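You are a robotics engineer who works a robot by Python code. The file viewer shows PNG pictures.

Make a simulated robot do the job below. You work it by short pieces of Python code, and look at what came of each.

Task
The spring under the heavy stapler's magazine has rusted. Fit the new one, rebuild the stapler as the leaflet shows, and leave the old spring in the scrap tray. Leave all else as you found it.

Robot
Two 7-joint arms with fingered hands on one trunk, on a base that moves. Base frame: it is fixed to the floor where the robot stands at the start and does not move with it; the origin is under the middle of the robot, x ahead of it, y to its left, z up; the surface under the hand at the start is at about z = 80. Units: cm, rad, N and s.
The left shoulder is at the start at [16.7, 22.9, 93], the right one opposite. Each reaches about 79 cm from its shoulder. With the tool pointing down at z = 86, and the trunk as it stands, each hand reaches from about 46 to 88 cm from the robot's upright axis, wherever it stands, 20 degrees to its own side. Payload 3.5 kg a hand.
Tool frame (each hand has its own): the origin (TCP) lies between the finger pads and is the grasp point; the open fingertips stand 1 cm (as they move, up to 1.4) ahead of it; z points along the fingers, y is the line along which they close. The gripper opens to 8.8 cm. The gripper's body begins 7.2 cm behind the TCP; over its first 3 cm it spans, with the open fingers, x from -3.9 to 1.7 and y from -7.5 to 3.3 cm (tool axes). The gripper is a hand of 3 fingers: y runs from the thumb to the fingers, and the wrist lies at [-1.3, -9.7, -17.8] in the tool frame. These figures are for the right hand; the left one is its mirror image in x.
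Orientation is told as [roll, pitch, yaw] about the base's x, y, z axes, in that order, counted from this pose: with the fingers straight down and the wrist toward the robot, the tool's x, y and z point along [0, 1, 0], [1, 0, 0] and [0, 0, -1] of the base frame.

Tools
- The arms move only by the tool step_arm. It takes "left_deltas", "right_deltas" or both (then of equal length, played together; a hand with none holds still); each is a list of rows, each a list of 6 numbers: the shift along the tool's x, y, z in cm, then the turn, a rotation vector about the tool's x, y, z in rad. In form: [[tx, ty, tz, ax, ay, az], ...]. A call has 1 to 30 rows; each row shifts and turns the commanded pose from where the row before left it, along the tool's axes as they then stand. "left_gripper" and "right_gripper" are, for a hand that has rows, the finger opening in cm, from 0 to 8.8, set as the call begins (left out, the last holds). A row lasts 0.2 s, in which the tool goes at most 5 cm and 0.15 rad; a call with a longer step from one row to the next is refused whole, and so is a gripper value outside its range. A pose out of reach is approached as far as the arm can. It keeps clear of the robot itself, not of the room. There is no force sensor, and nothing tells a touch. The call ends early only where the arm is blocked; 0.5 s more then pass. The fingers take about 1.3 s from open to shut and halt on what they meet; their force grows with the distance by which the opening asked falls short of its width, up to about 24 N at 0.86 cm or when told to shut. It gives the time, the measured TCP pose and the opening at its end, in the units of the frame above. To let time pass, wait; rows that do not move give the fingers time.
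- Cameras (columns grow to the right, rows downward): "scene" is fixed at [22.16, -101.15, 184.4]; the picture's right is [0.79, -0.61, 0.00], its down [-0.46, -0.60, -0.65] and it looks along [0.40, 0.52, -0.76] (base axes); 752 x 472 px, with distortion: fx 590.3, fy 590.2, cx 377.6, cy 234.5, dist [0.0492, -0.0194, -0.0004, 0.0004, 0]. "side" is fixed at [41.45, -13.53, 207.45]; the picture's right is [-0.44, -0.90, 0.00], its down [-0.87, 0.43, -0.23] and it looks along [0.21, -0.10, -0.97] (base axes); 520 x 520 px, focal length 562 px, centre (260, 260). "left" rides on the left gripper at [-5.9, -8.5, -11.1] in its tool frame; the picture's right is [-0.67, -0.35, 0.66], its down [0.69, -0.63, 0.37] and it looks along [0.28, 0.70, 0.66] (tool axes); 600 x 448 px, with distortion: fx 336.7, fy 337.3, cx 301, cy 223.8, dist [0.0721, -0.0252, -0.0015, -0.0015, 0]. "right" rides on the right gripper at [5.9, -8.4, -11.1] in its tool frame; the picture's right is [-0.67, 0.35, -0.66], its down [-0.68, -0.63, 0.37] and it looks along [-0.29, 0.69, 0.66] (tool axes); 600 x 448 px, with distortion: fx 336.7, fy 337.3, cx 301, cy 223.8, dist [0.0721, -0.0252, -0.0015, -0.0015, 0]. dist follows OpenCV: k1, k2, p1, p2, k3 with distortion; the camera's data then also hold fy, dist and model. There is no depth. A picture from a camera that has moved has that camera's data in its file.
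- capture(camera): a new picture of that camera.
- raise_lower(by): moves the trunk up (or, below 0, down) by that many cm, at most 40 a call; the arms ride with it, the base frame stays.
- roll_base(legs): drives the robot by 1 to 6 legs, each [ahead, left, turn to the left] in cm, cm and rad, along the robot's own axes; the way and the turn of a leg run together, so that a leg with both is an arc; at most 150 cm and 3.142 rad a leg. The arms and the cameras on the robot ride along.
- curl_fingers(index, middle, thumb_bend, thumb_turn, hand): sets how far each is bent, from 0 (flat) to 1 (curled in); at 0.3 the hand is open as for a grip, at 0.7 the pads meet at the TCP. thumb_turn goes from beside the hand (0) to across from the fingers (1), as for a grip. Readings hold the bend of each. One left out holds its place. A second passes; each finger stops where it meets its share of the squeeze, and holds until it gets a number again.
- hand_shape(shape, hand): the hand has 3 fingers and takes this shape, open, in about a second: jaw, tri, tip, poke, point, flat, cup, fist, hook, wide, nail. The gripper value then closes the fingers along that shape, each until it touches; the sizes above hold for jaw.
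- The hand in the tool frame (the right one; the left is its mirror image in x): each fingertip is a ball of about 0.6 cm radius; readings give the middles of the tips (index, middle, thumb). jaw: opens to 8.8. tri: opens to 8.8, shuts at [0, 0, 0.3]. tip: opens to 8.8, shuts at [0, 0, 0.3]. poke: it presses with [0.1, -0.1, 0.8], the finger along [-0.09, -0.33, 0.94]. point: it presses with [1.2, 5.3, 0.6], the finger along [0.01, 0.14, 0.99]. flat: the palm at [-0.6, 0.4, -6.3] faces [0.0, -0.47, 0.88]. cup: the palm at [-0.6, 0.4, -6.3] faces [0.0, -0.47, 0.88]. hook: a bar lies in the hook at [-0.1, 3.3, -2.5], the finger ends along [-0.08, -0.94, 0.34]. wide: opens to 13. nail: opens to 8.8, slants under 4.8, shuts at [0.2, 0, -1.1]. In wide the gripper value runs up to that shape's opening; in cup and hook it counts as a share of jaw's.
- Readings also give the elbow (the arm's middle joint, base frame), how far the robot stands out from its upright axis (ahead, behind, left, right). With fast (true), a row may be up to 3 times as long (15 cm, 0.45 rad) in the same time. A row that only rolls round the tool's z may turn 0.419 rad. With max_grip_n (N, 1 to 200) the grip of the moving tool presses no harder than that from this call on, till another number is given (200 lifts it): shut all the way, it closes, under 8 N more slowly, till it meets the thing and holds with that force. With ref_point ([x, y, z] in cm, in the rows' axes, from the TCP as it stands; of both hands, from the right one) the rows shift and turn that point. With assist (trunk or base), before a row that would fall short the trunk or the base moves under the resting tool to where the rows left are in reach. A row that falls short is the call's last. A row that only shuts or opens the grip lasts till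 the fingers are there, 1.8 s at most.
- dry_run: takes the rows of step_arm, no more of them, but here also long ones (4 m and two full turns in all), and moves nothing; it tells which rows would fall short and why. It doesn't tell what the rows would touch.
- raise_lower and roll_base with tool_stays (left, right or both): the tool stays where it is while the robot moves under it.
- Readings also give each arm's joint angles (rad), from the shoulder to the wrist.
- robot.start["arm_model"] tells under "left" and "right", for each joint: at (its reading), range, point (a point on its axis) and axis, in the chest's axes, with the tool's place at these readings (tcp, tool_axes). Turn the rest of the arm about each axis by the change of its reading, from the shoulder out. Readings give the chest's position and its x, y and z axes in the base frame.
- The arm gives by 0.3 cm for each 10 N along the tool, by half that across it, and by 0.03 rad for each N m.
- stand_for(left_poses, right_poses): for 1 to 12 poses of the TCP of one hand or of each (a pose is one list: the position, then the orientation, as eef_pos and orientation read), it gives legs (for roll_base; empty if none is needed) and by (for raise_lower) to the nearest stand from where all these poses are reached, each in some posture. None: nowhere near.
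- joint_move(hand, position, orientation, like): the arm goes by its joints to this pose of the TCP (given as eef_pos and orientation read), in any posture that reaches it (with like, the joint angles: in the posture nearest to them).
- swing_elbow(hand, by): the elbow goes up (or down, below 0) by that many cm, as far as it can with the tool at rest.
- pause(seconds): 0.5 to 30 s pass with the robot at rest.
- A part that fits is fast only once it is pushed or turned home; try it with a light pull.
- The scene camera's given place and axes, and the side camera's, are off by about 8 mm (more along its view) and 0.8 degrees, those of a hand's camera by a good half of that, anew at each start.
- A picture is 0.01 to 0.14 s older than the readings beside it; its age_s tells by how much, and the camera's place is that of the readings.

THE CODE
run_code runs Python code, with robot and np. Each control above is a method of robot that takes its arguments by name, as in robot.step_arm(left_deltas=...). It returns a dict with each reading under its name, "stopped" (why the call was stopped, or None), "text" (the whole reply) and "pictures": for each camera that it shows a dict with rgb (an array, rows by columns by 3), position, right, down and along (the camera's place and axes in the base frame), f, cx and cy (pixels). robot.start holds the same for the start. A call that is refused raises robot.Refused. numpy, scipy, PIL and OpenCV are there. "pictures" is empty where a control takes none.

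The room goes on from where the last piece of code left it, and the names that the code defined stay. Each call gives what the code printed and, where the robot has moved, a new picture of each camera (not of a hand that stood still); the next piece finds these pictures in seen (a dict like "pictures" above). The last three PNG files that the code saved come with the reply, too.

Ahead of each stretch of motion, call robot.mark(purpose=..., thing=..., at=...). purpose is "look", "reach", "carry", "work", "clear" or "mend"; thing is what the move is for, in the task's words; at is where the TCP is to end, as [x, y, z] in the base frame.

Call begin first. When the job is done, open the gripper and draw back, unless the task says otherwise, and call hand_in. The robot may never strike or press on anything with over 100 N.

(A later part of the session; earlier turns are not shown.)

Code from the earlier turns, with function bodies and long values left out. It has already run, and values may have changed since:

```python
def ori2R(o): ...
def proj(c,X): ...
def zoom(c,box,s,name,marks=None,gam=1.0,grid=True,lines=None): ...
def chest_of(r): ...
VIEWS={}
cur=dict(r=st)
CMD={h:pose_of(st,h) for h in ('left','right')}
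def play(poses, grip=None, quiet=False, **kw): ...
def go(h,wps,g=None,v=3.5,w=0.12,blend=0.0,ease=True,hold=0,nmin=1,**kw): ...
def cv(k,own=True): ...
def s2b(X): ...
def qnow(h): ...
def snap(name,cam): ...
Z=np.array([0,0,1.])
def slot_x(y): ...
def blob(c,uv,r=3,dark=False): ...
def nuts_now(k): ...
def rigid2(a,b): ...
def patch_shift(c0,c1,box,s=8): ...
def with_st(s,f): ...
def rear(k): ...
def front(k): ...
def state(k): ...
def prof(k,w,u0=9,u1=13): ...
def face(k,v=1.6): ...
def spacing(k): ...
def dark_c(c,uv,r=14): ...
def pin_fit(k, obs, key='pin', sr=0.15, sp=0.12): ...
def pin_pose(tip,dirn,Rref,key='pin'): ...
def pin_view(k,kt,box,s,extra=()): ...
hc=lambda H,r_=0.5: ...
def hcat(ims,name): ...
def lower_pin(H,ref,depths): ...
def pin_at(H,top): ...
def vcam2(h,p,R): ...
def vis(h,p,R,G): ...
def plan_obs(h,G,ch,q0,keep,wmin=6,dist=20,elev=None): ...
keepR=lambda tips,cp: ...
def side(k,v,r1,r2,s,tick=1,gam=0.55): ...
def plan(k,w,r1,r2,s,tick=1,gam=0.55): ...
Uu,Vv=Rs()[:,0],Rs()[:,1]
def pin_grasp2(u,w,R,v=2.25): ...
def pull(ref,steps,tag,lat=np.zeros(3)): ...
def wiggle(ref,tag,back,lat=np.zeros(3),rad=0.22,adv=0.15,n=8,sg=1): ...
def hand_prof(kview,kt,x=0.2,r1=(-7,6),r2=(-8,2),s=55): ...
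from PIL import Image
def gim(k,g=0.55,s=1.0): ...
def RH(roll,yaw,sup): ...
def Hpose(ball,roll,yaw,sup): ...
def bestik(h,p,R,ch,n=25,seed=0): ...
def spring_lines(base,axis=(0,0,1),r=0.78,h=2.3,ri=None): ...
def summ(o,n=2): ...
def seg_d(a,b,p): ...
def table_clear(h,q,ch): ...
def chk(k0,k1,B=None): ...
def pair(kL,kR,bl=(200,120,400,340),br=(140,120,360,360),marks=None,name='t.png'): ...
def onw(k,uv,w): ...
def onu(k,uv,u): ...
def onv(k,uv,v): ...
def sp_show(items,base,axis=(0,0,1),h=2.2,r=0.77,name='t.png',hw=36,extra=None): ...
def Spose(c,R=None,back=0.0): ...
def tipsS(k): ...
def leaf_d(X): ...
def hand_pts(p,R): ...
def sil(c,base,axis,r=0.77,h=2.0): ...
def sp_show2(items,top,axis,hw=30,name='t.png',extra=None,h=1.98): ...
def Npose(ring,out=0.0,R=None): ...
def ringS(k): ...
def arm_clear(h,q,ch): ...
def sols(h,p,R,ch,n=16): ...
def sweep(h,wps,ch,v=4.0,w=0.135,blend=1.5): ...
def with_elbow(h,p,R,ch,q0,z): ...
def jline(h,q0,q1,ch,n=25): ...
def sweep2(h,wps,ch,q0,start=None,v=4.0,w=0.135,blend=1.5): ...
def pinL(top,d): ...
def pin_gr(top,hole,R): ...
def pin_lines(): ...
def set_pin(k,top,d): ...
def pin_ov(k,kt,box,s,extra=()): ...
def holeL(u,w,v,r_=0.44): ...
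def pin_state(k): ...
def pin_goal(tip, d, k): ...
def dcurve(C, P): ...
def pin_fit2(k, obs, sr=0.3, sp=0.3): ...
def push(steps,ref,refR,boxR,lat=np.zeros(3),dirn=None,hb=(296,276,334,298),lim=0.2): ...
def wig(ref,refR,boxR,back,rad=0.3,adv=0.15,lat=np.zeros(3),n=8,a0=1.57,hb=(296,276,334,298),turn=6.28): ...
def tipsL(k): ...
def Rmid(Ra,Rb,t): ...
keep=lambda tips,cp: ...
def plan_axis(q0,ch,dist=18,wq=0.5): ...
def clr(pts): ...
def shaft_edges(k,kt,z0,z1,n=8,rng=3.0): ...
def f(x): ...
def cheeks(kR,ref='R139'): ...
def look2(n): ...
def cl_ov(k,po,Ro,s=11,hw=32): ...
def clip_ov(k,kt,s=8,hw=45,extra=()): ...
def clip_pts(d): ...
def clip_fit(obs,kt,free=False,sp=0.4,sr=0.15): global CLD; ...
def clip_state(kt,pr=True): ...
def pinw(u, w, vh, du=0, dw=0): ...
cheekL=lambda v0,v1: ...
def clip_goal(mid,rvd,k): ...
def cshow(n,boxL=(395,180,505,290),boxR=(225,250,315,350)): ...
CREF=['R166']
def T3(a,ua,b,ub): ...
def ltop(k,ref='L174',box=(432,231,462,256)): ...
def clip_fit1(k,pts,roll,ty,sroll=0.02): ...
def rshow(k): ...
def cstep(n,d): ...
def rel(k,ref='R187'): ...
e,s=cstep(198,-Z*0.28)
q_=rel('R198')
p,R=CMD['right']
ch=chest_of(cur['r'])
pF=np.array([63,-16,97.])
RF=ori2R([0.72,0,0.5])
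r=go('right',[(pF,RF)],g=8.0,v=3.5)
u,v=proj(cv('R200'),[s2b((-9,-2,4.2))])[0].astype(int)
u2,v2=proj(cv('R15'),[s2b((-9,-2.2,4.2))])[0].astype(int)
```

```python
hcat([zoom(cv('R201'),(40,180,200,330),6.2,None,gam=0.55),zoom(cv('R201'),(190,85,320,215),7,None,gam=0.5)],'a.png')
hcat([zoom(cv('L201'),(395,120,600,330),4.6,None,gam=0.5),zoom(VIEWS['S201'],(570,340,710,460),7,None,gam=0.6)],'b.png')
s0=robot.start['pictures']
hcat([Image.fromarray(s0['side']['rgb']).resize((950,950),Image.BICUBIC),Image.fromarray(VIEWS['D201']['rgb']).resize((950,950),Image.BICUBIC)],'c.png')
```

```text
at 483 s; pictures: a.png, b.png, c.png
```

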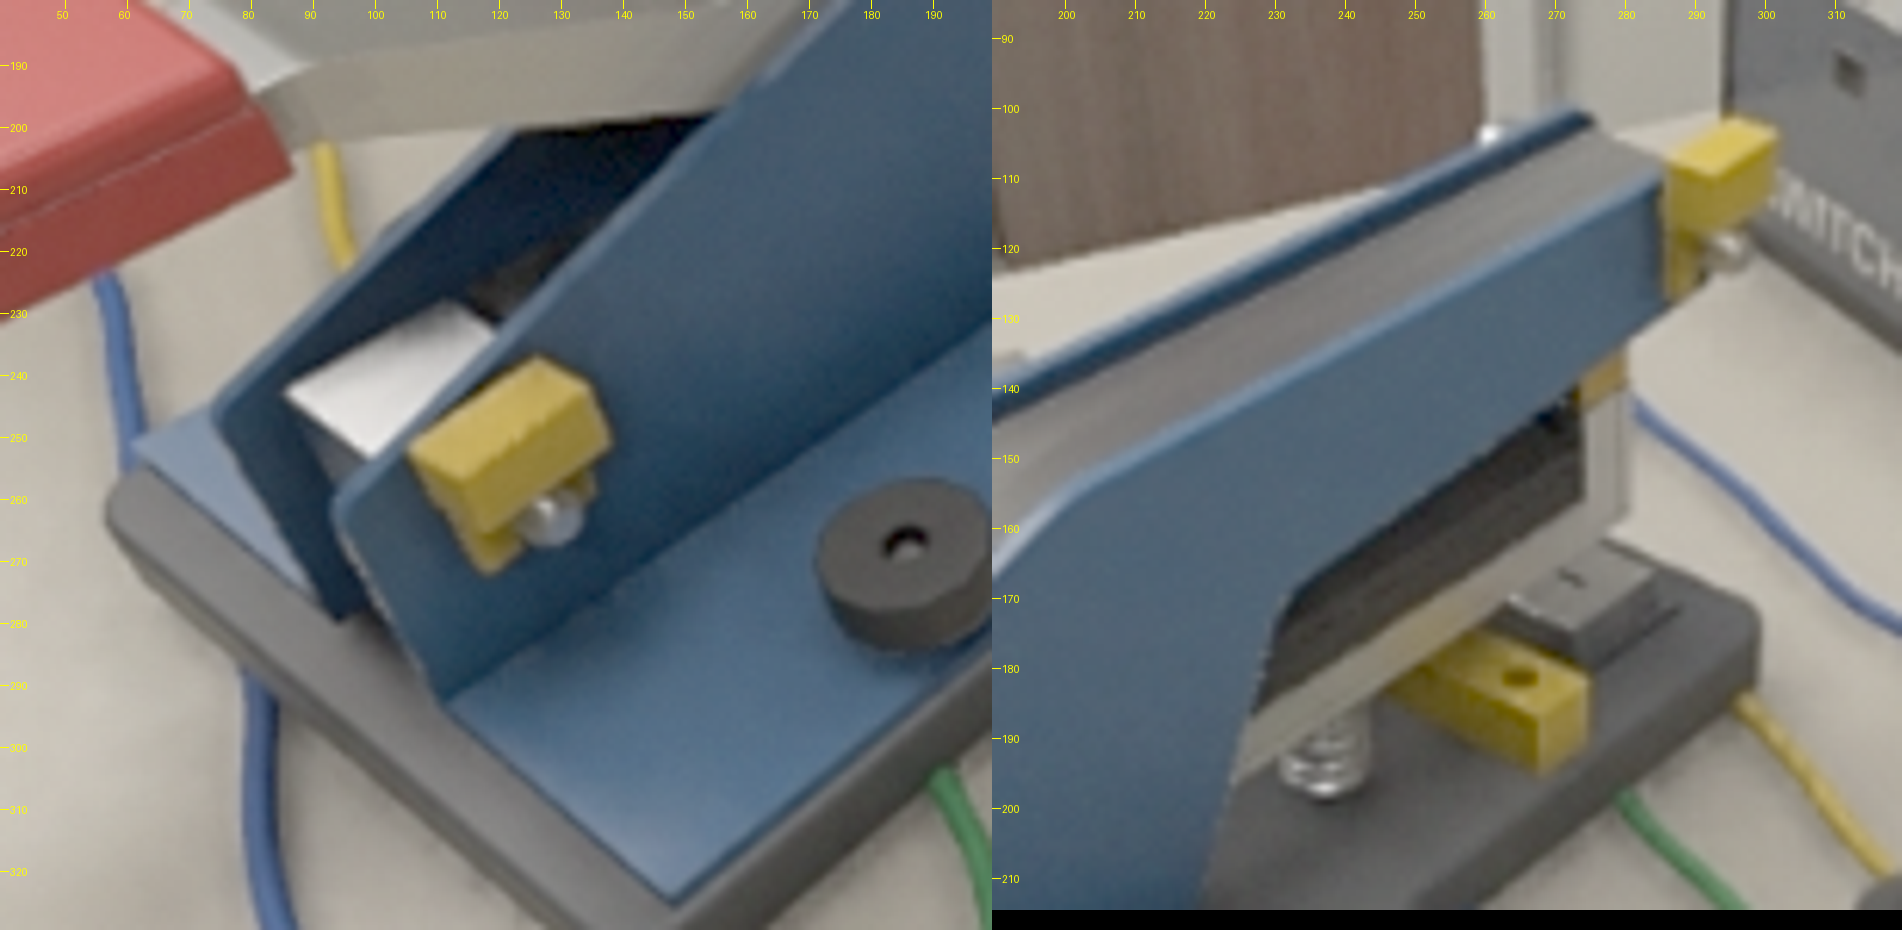

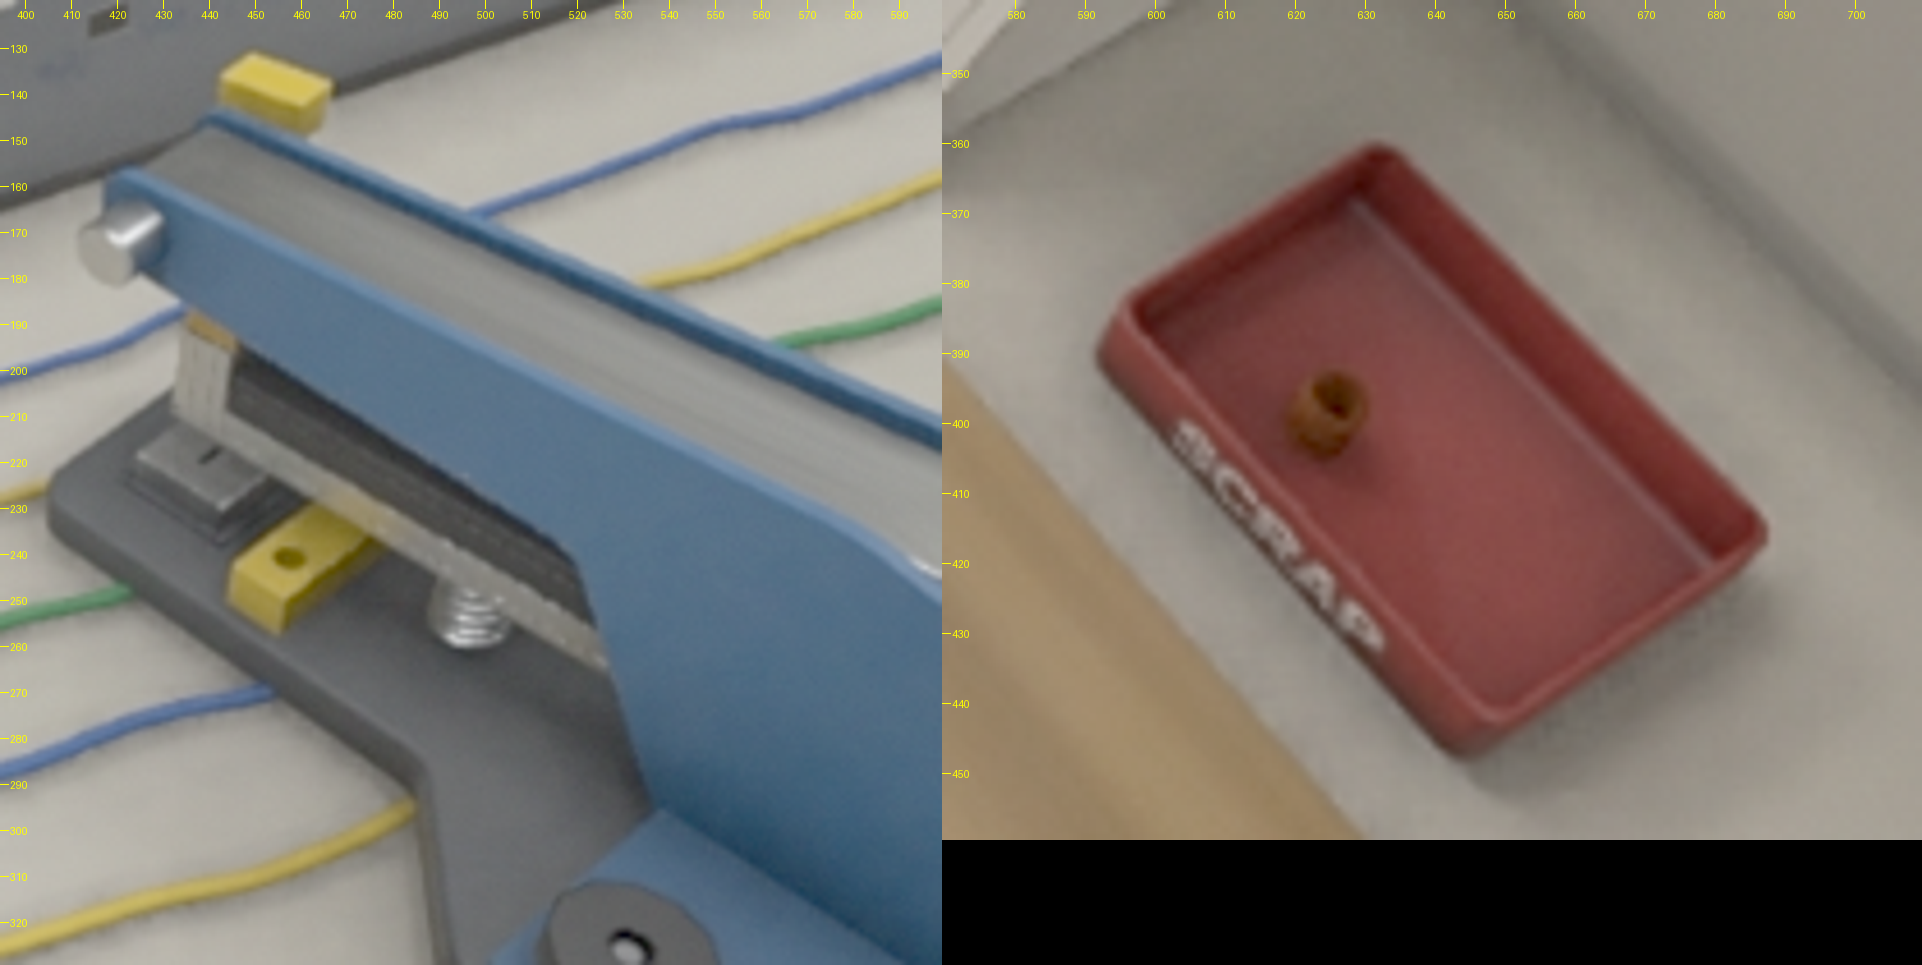

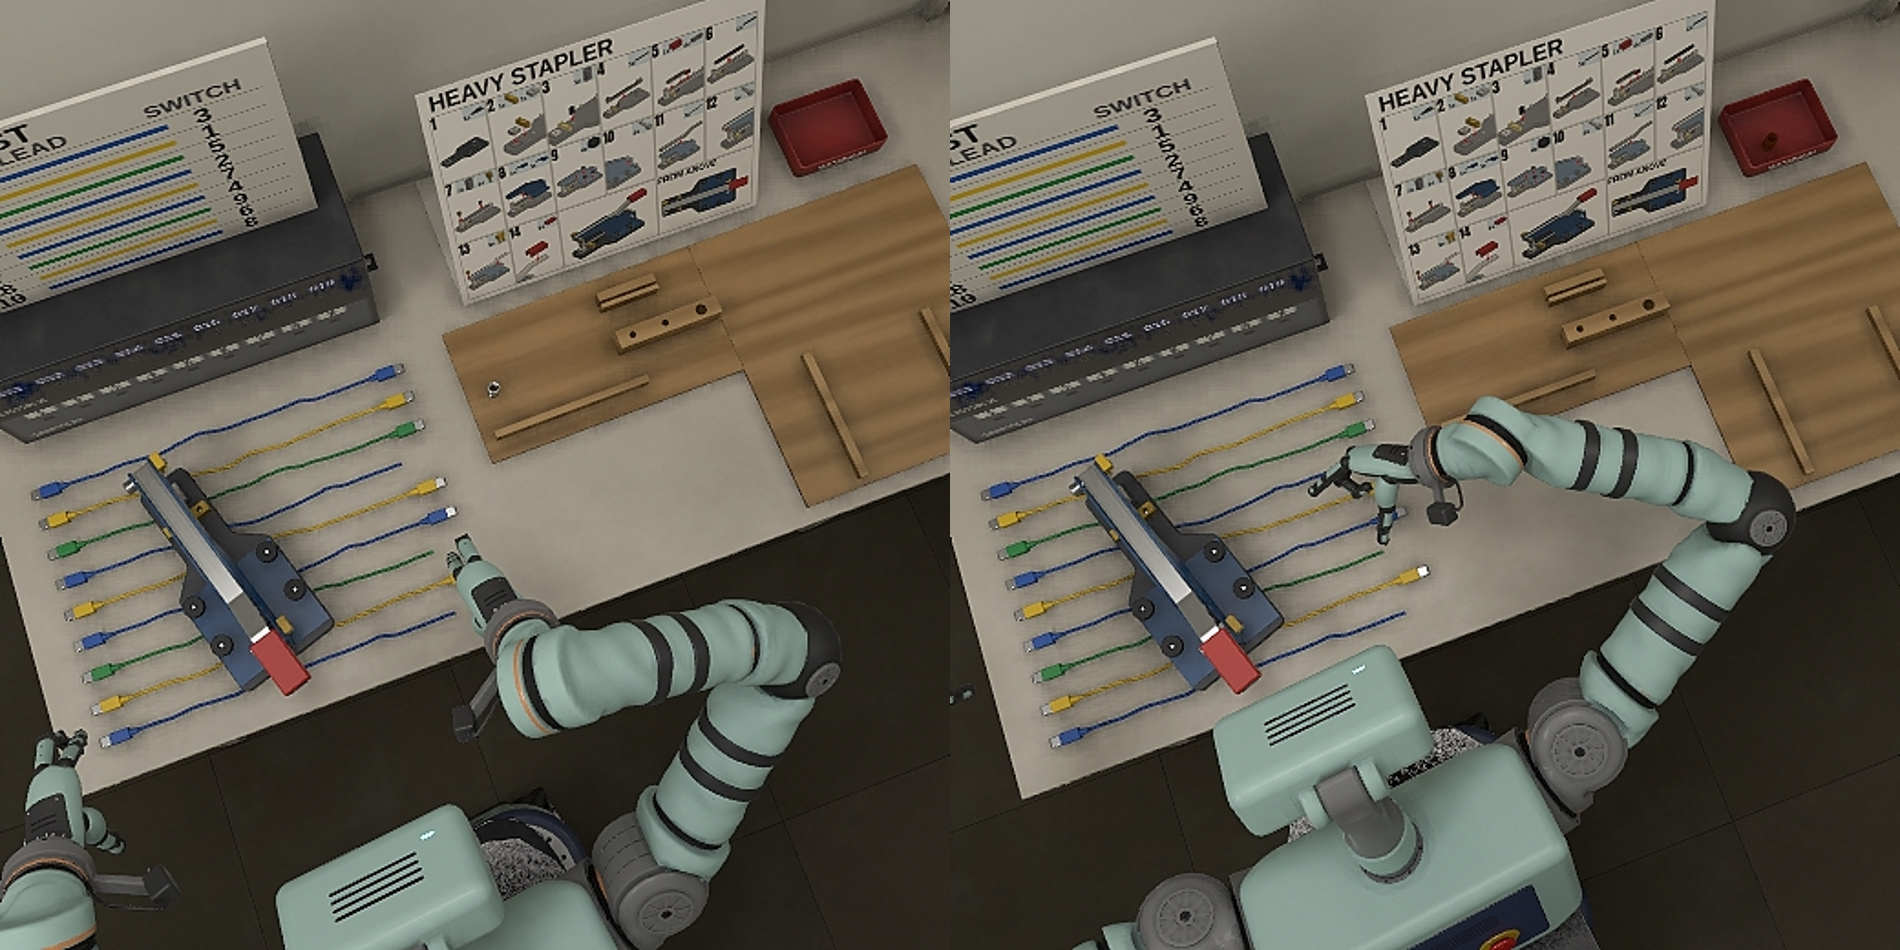

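```python
hcat([side('L78',1.0,(2,19),(-0.5,9.5),55),side('L201',1.0,(2,19),(-0.5,9.5),55)],'a.png')
hcat([zoom(s0['scene'],(195,85,335,215),6.8,None,gam=0.6),zoom(VIEWS['S201'],(195,85,335,215),6.8,None,gam=0.6)],'b.png')
print(cur['r']['left_finger_gap'],cur['r']['right_finger_gap'],cur['r']['left_eef_pos'],cur['r']['right_eef_pos'])
```

```text
6.24 7.99 [67.15, 27.18, 99.88] [63.22, -15.89, 97.09]
at 483 s; pictures: a.png, b.png
```

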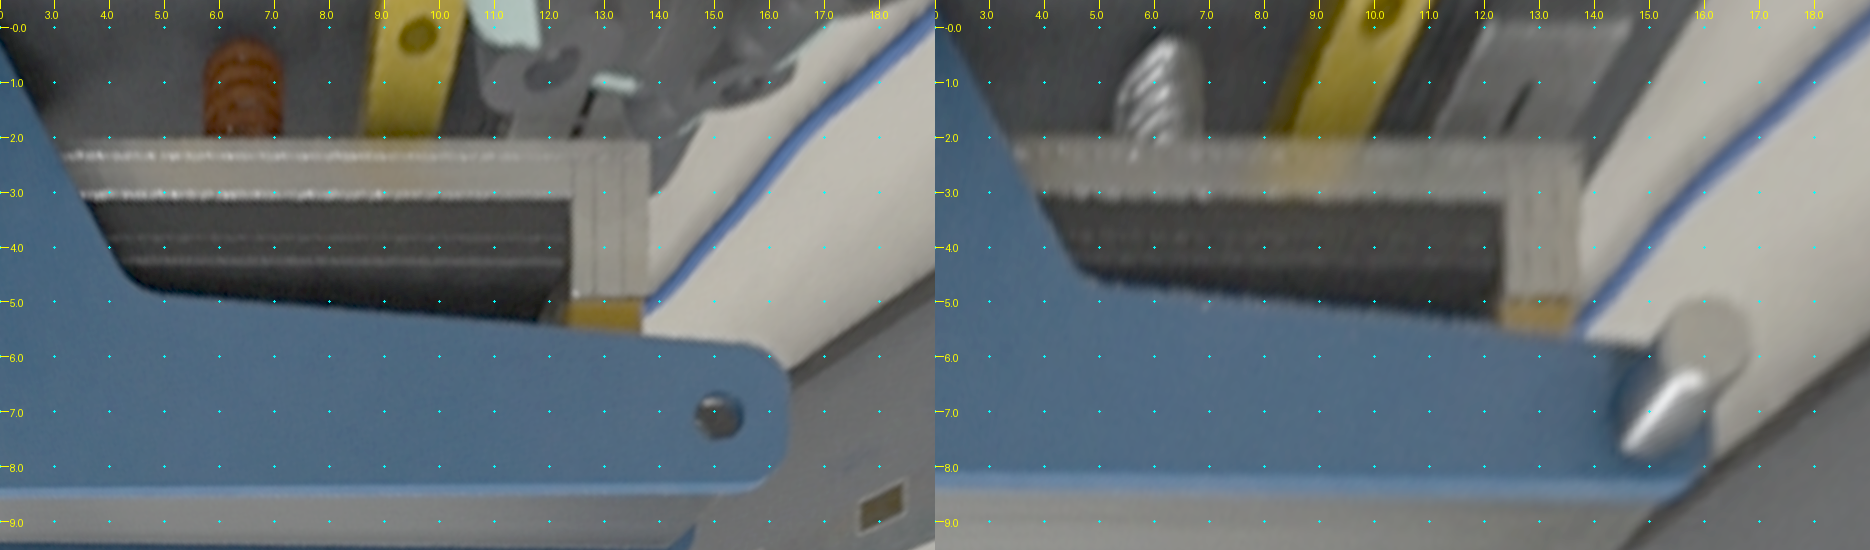

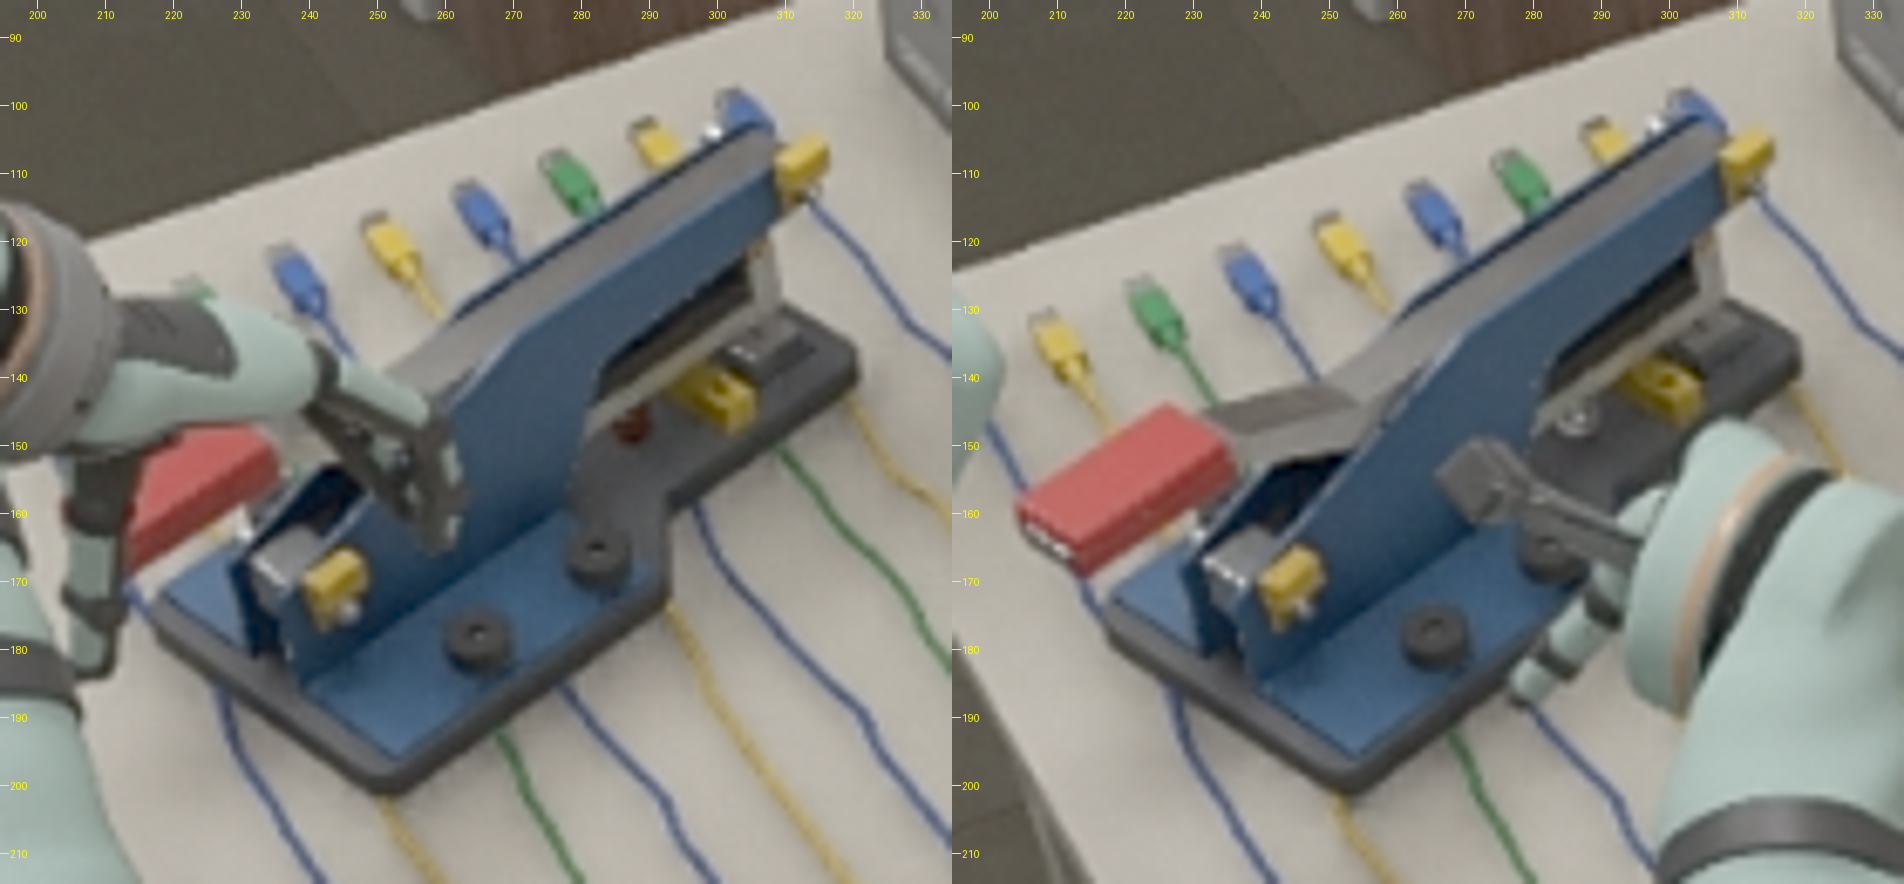

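Request:
hand_in()

```text
Handed in.
```

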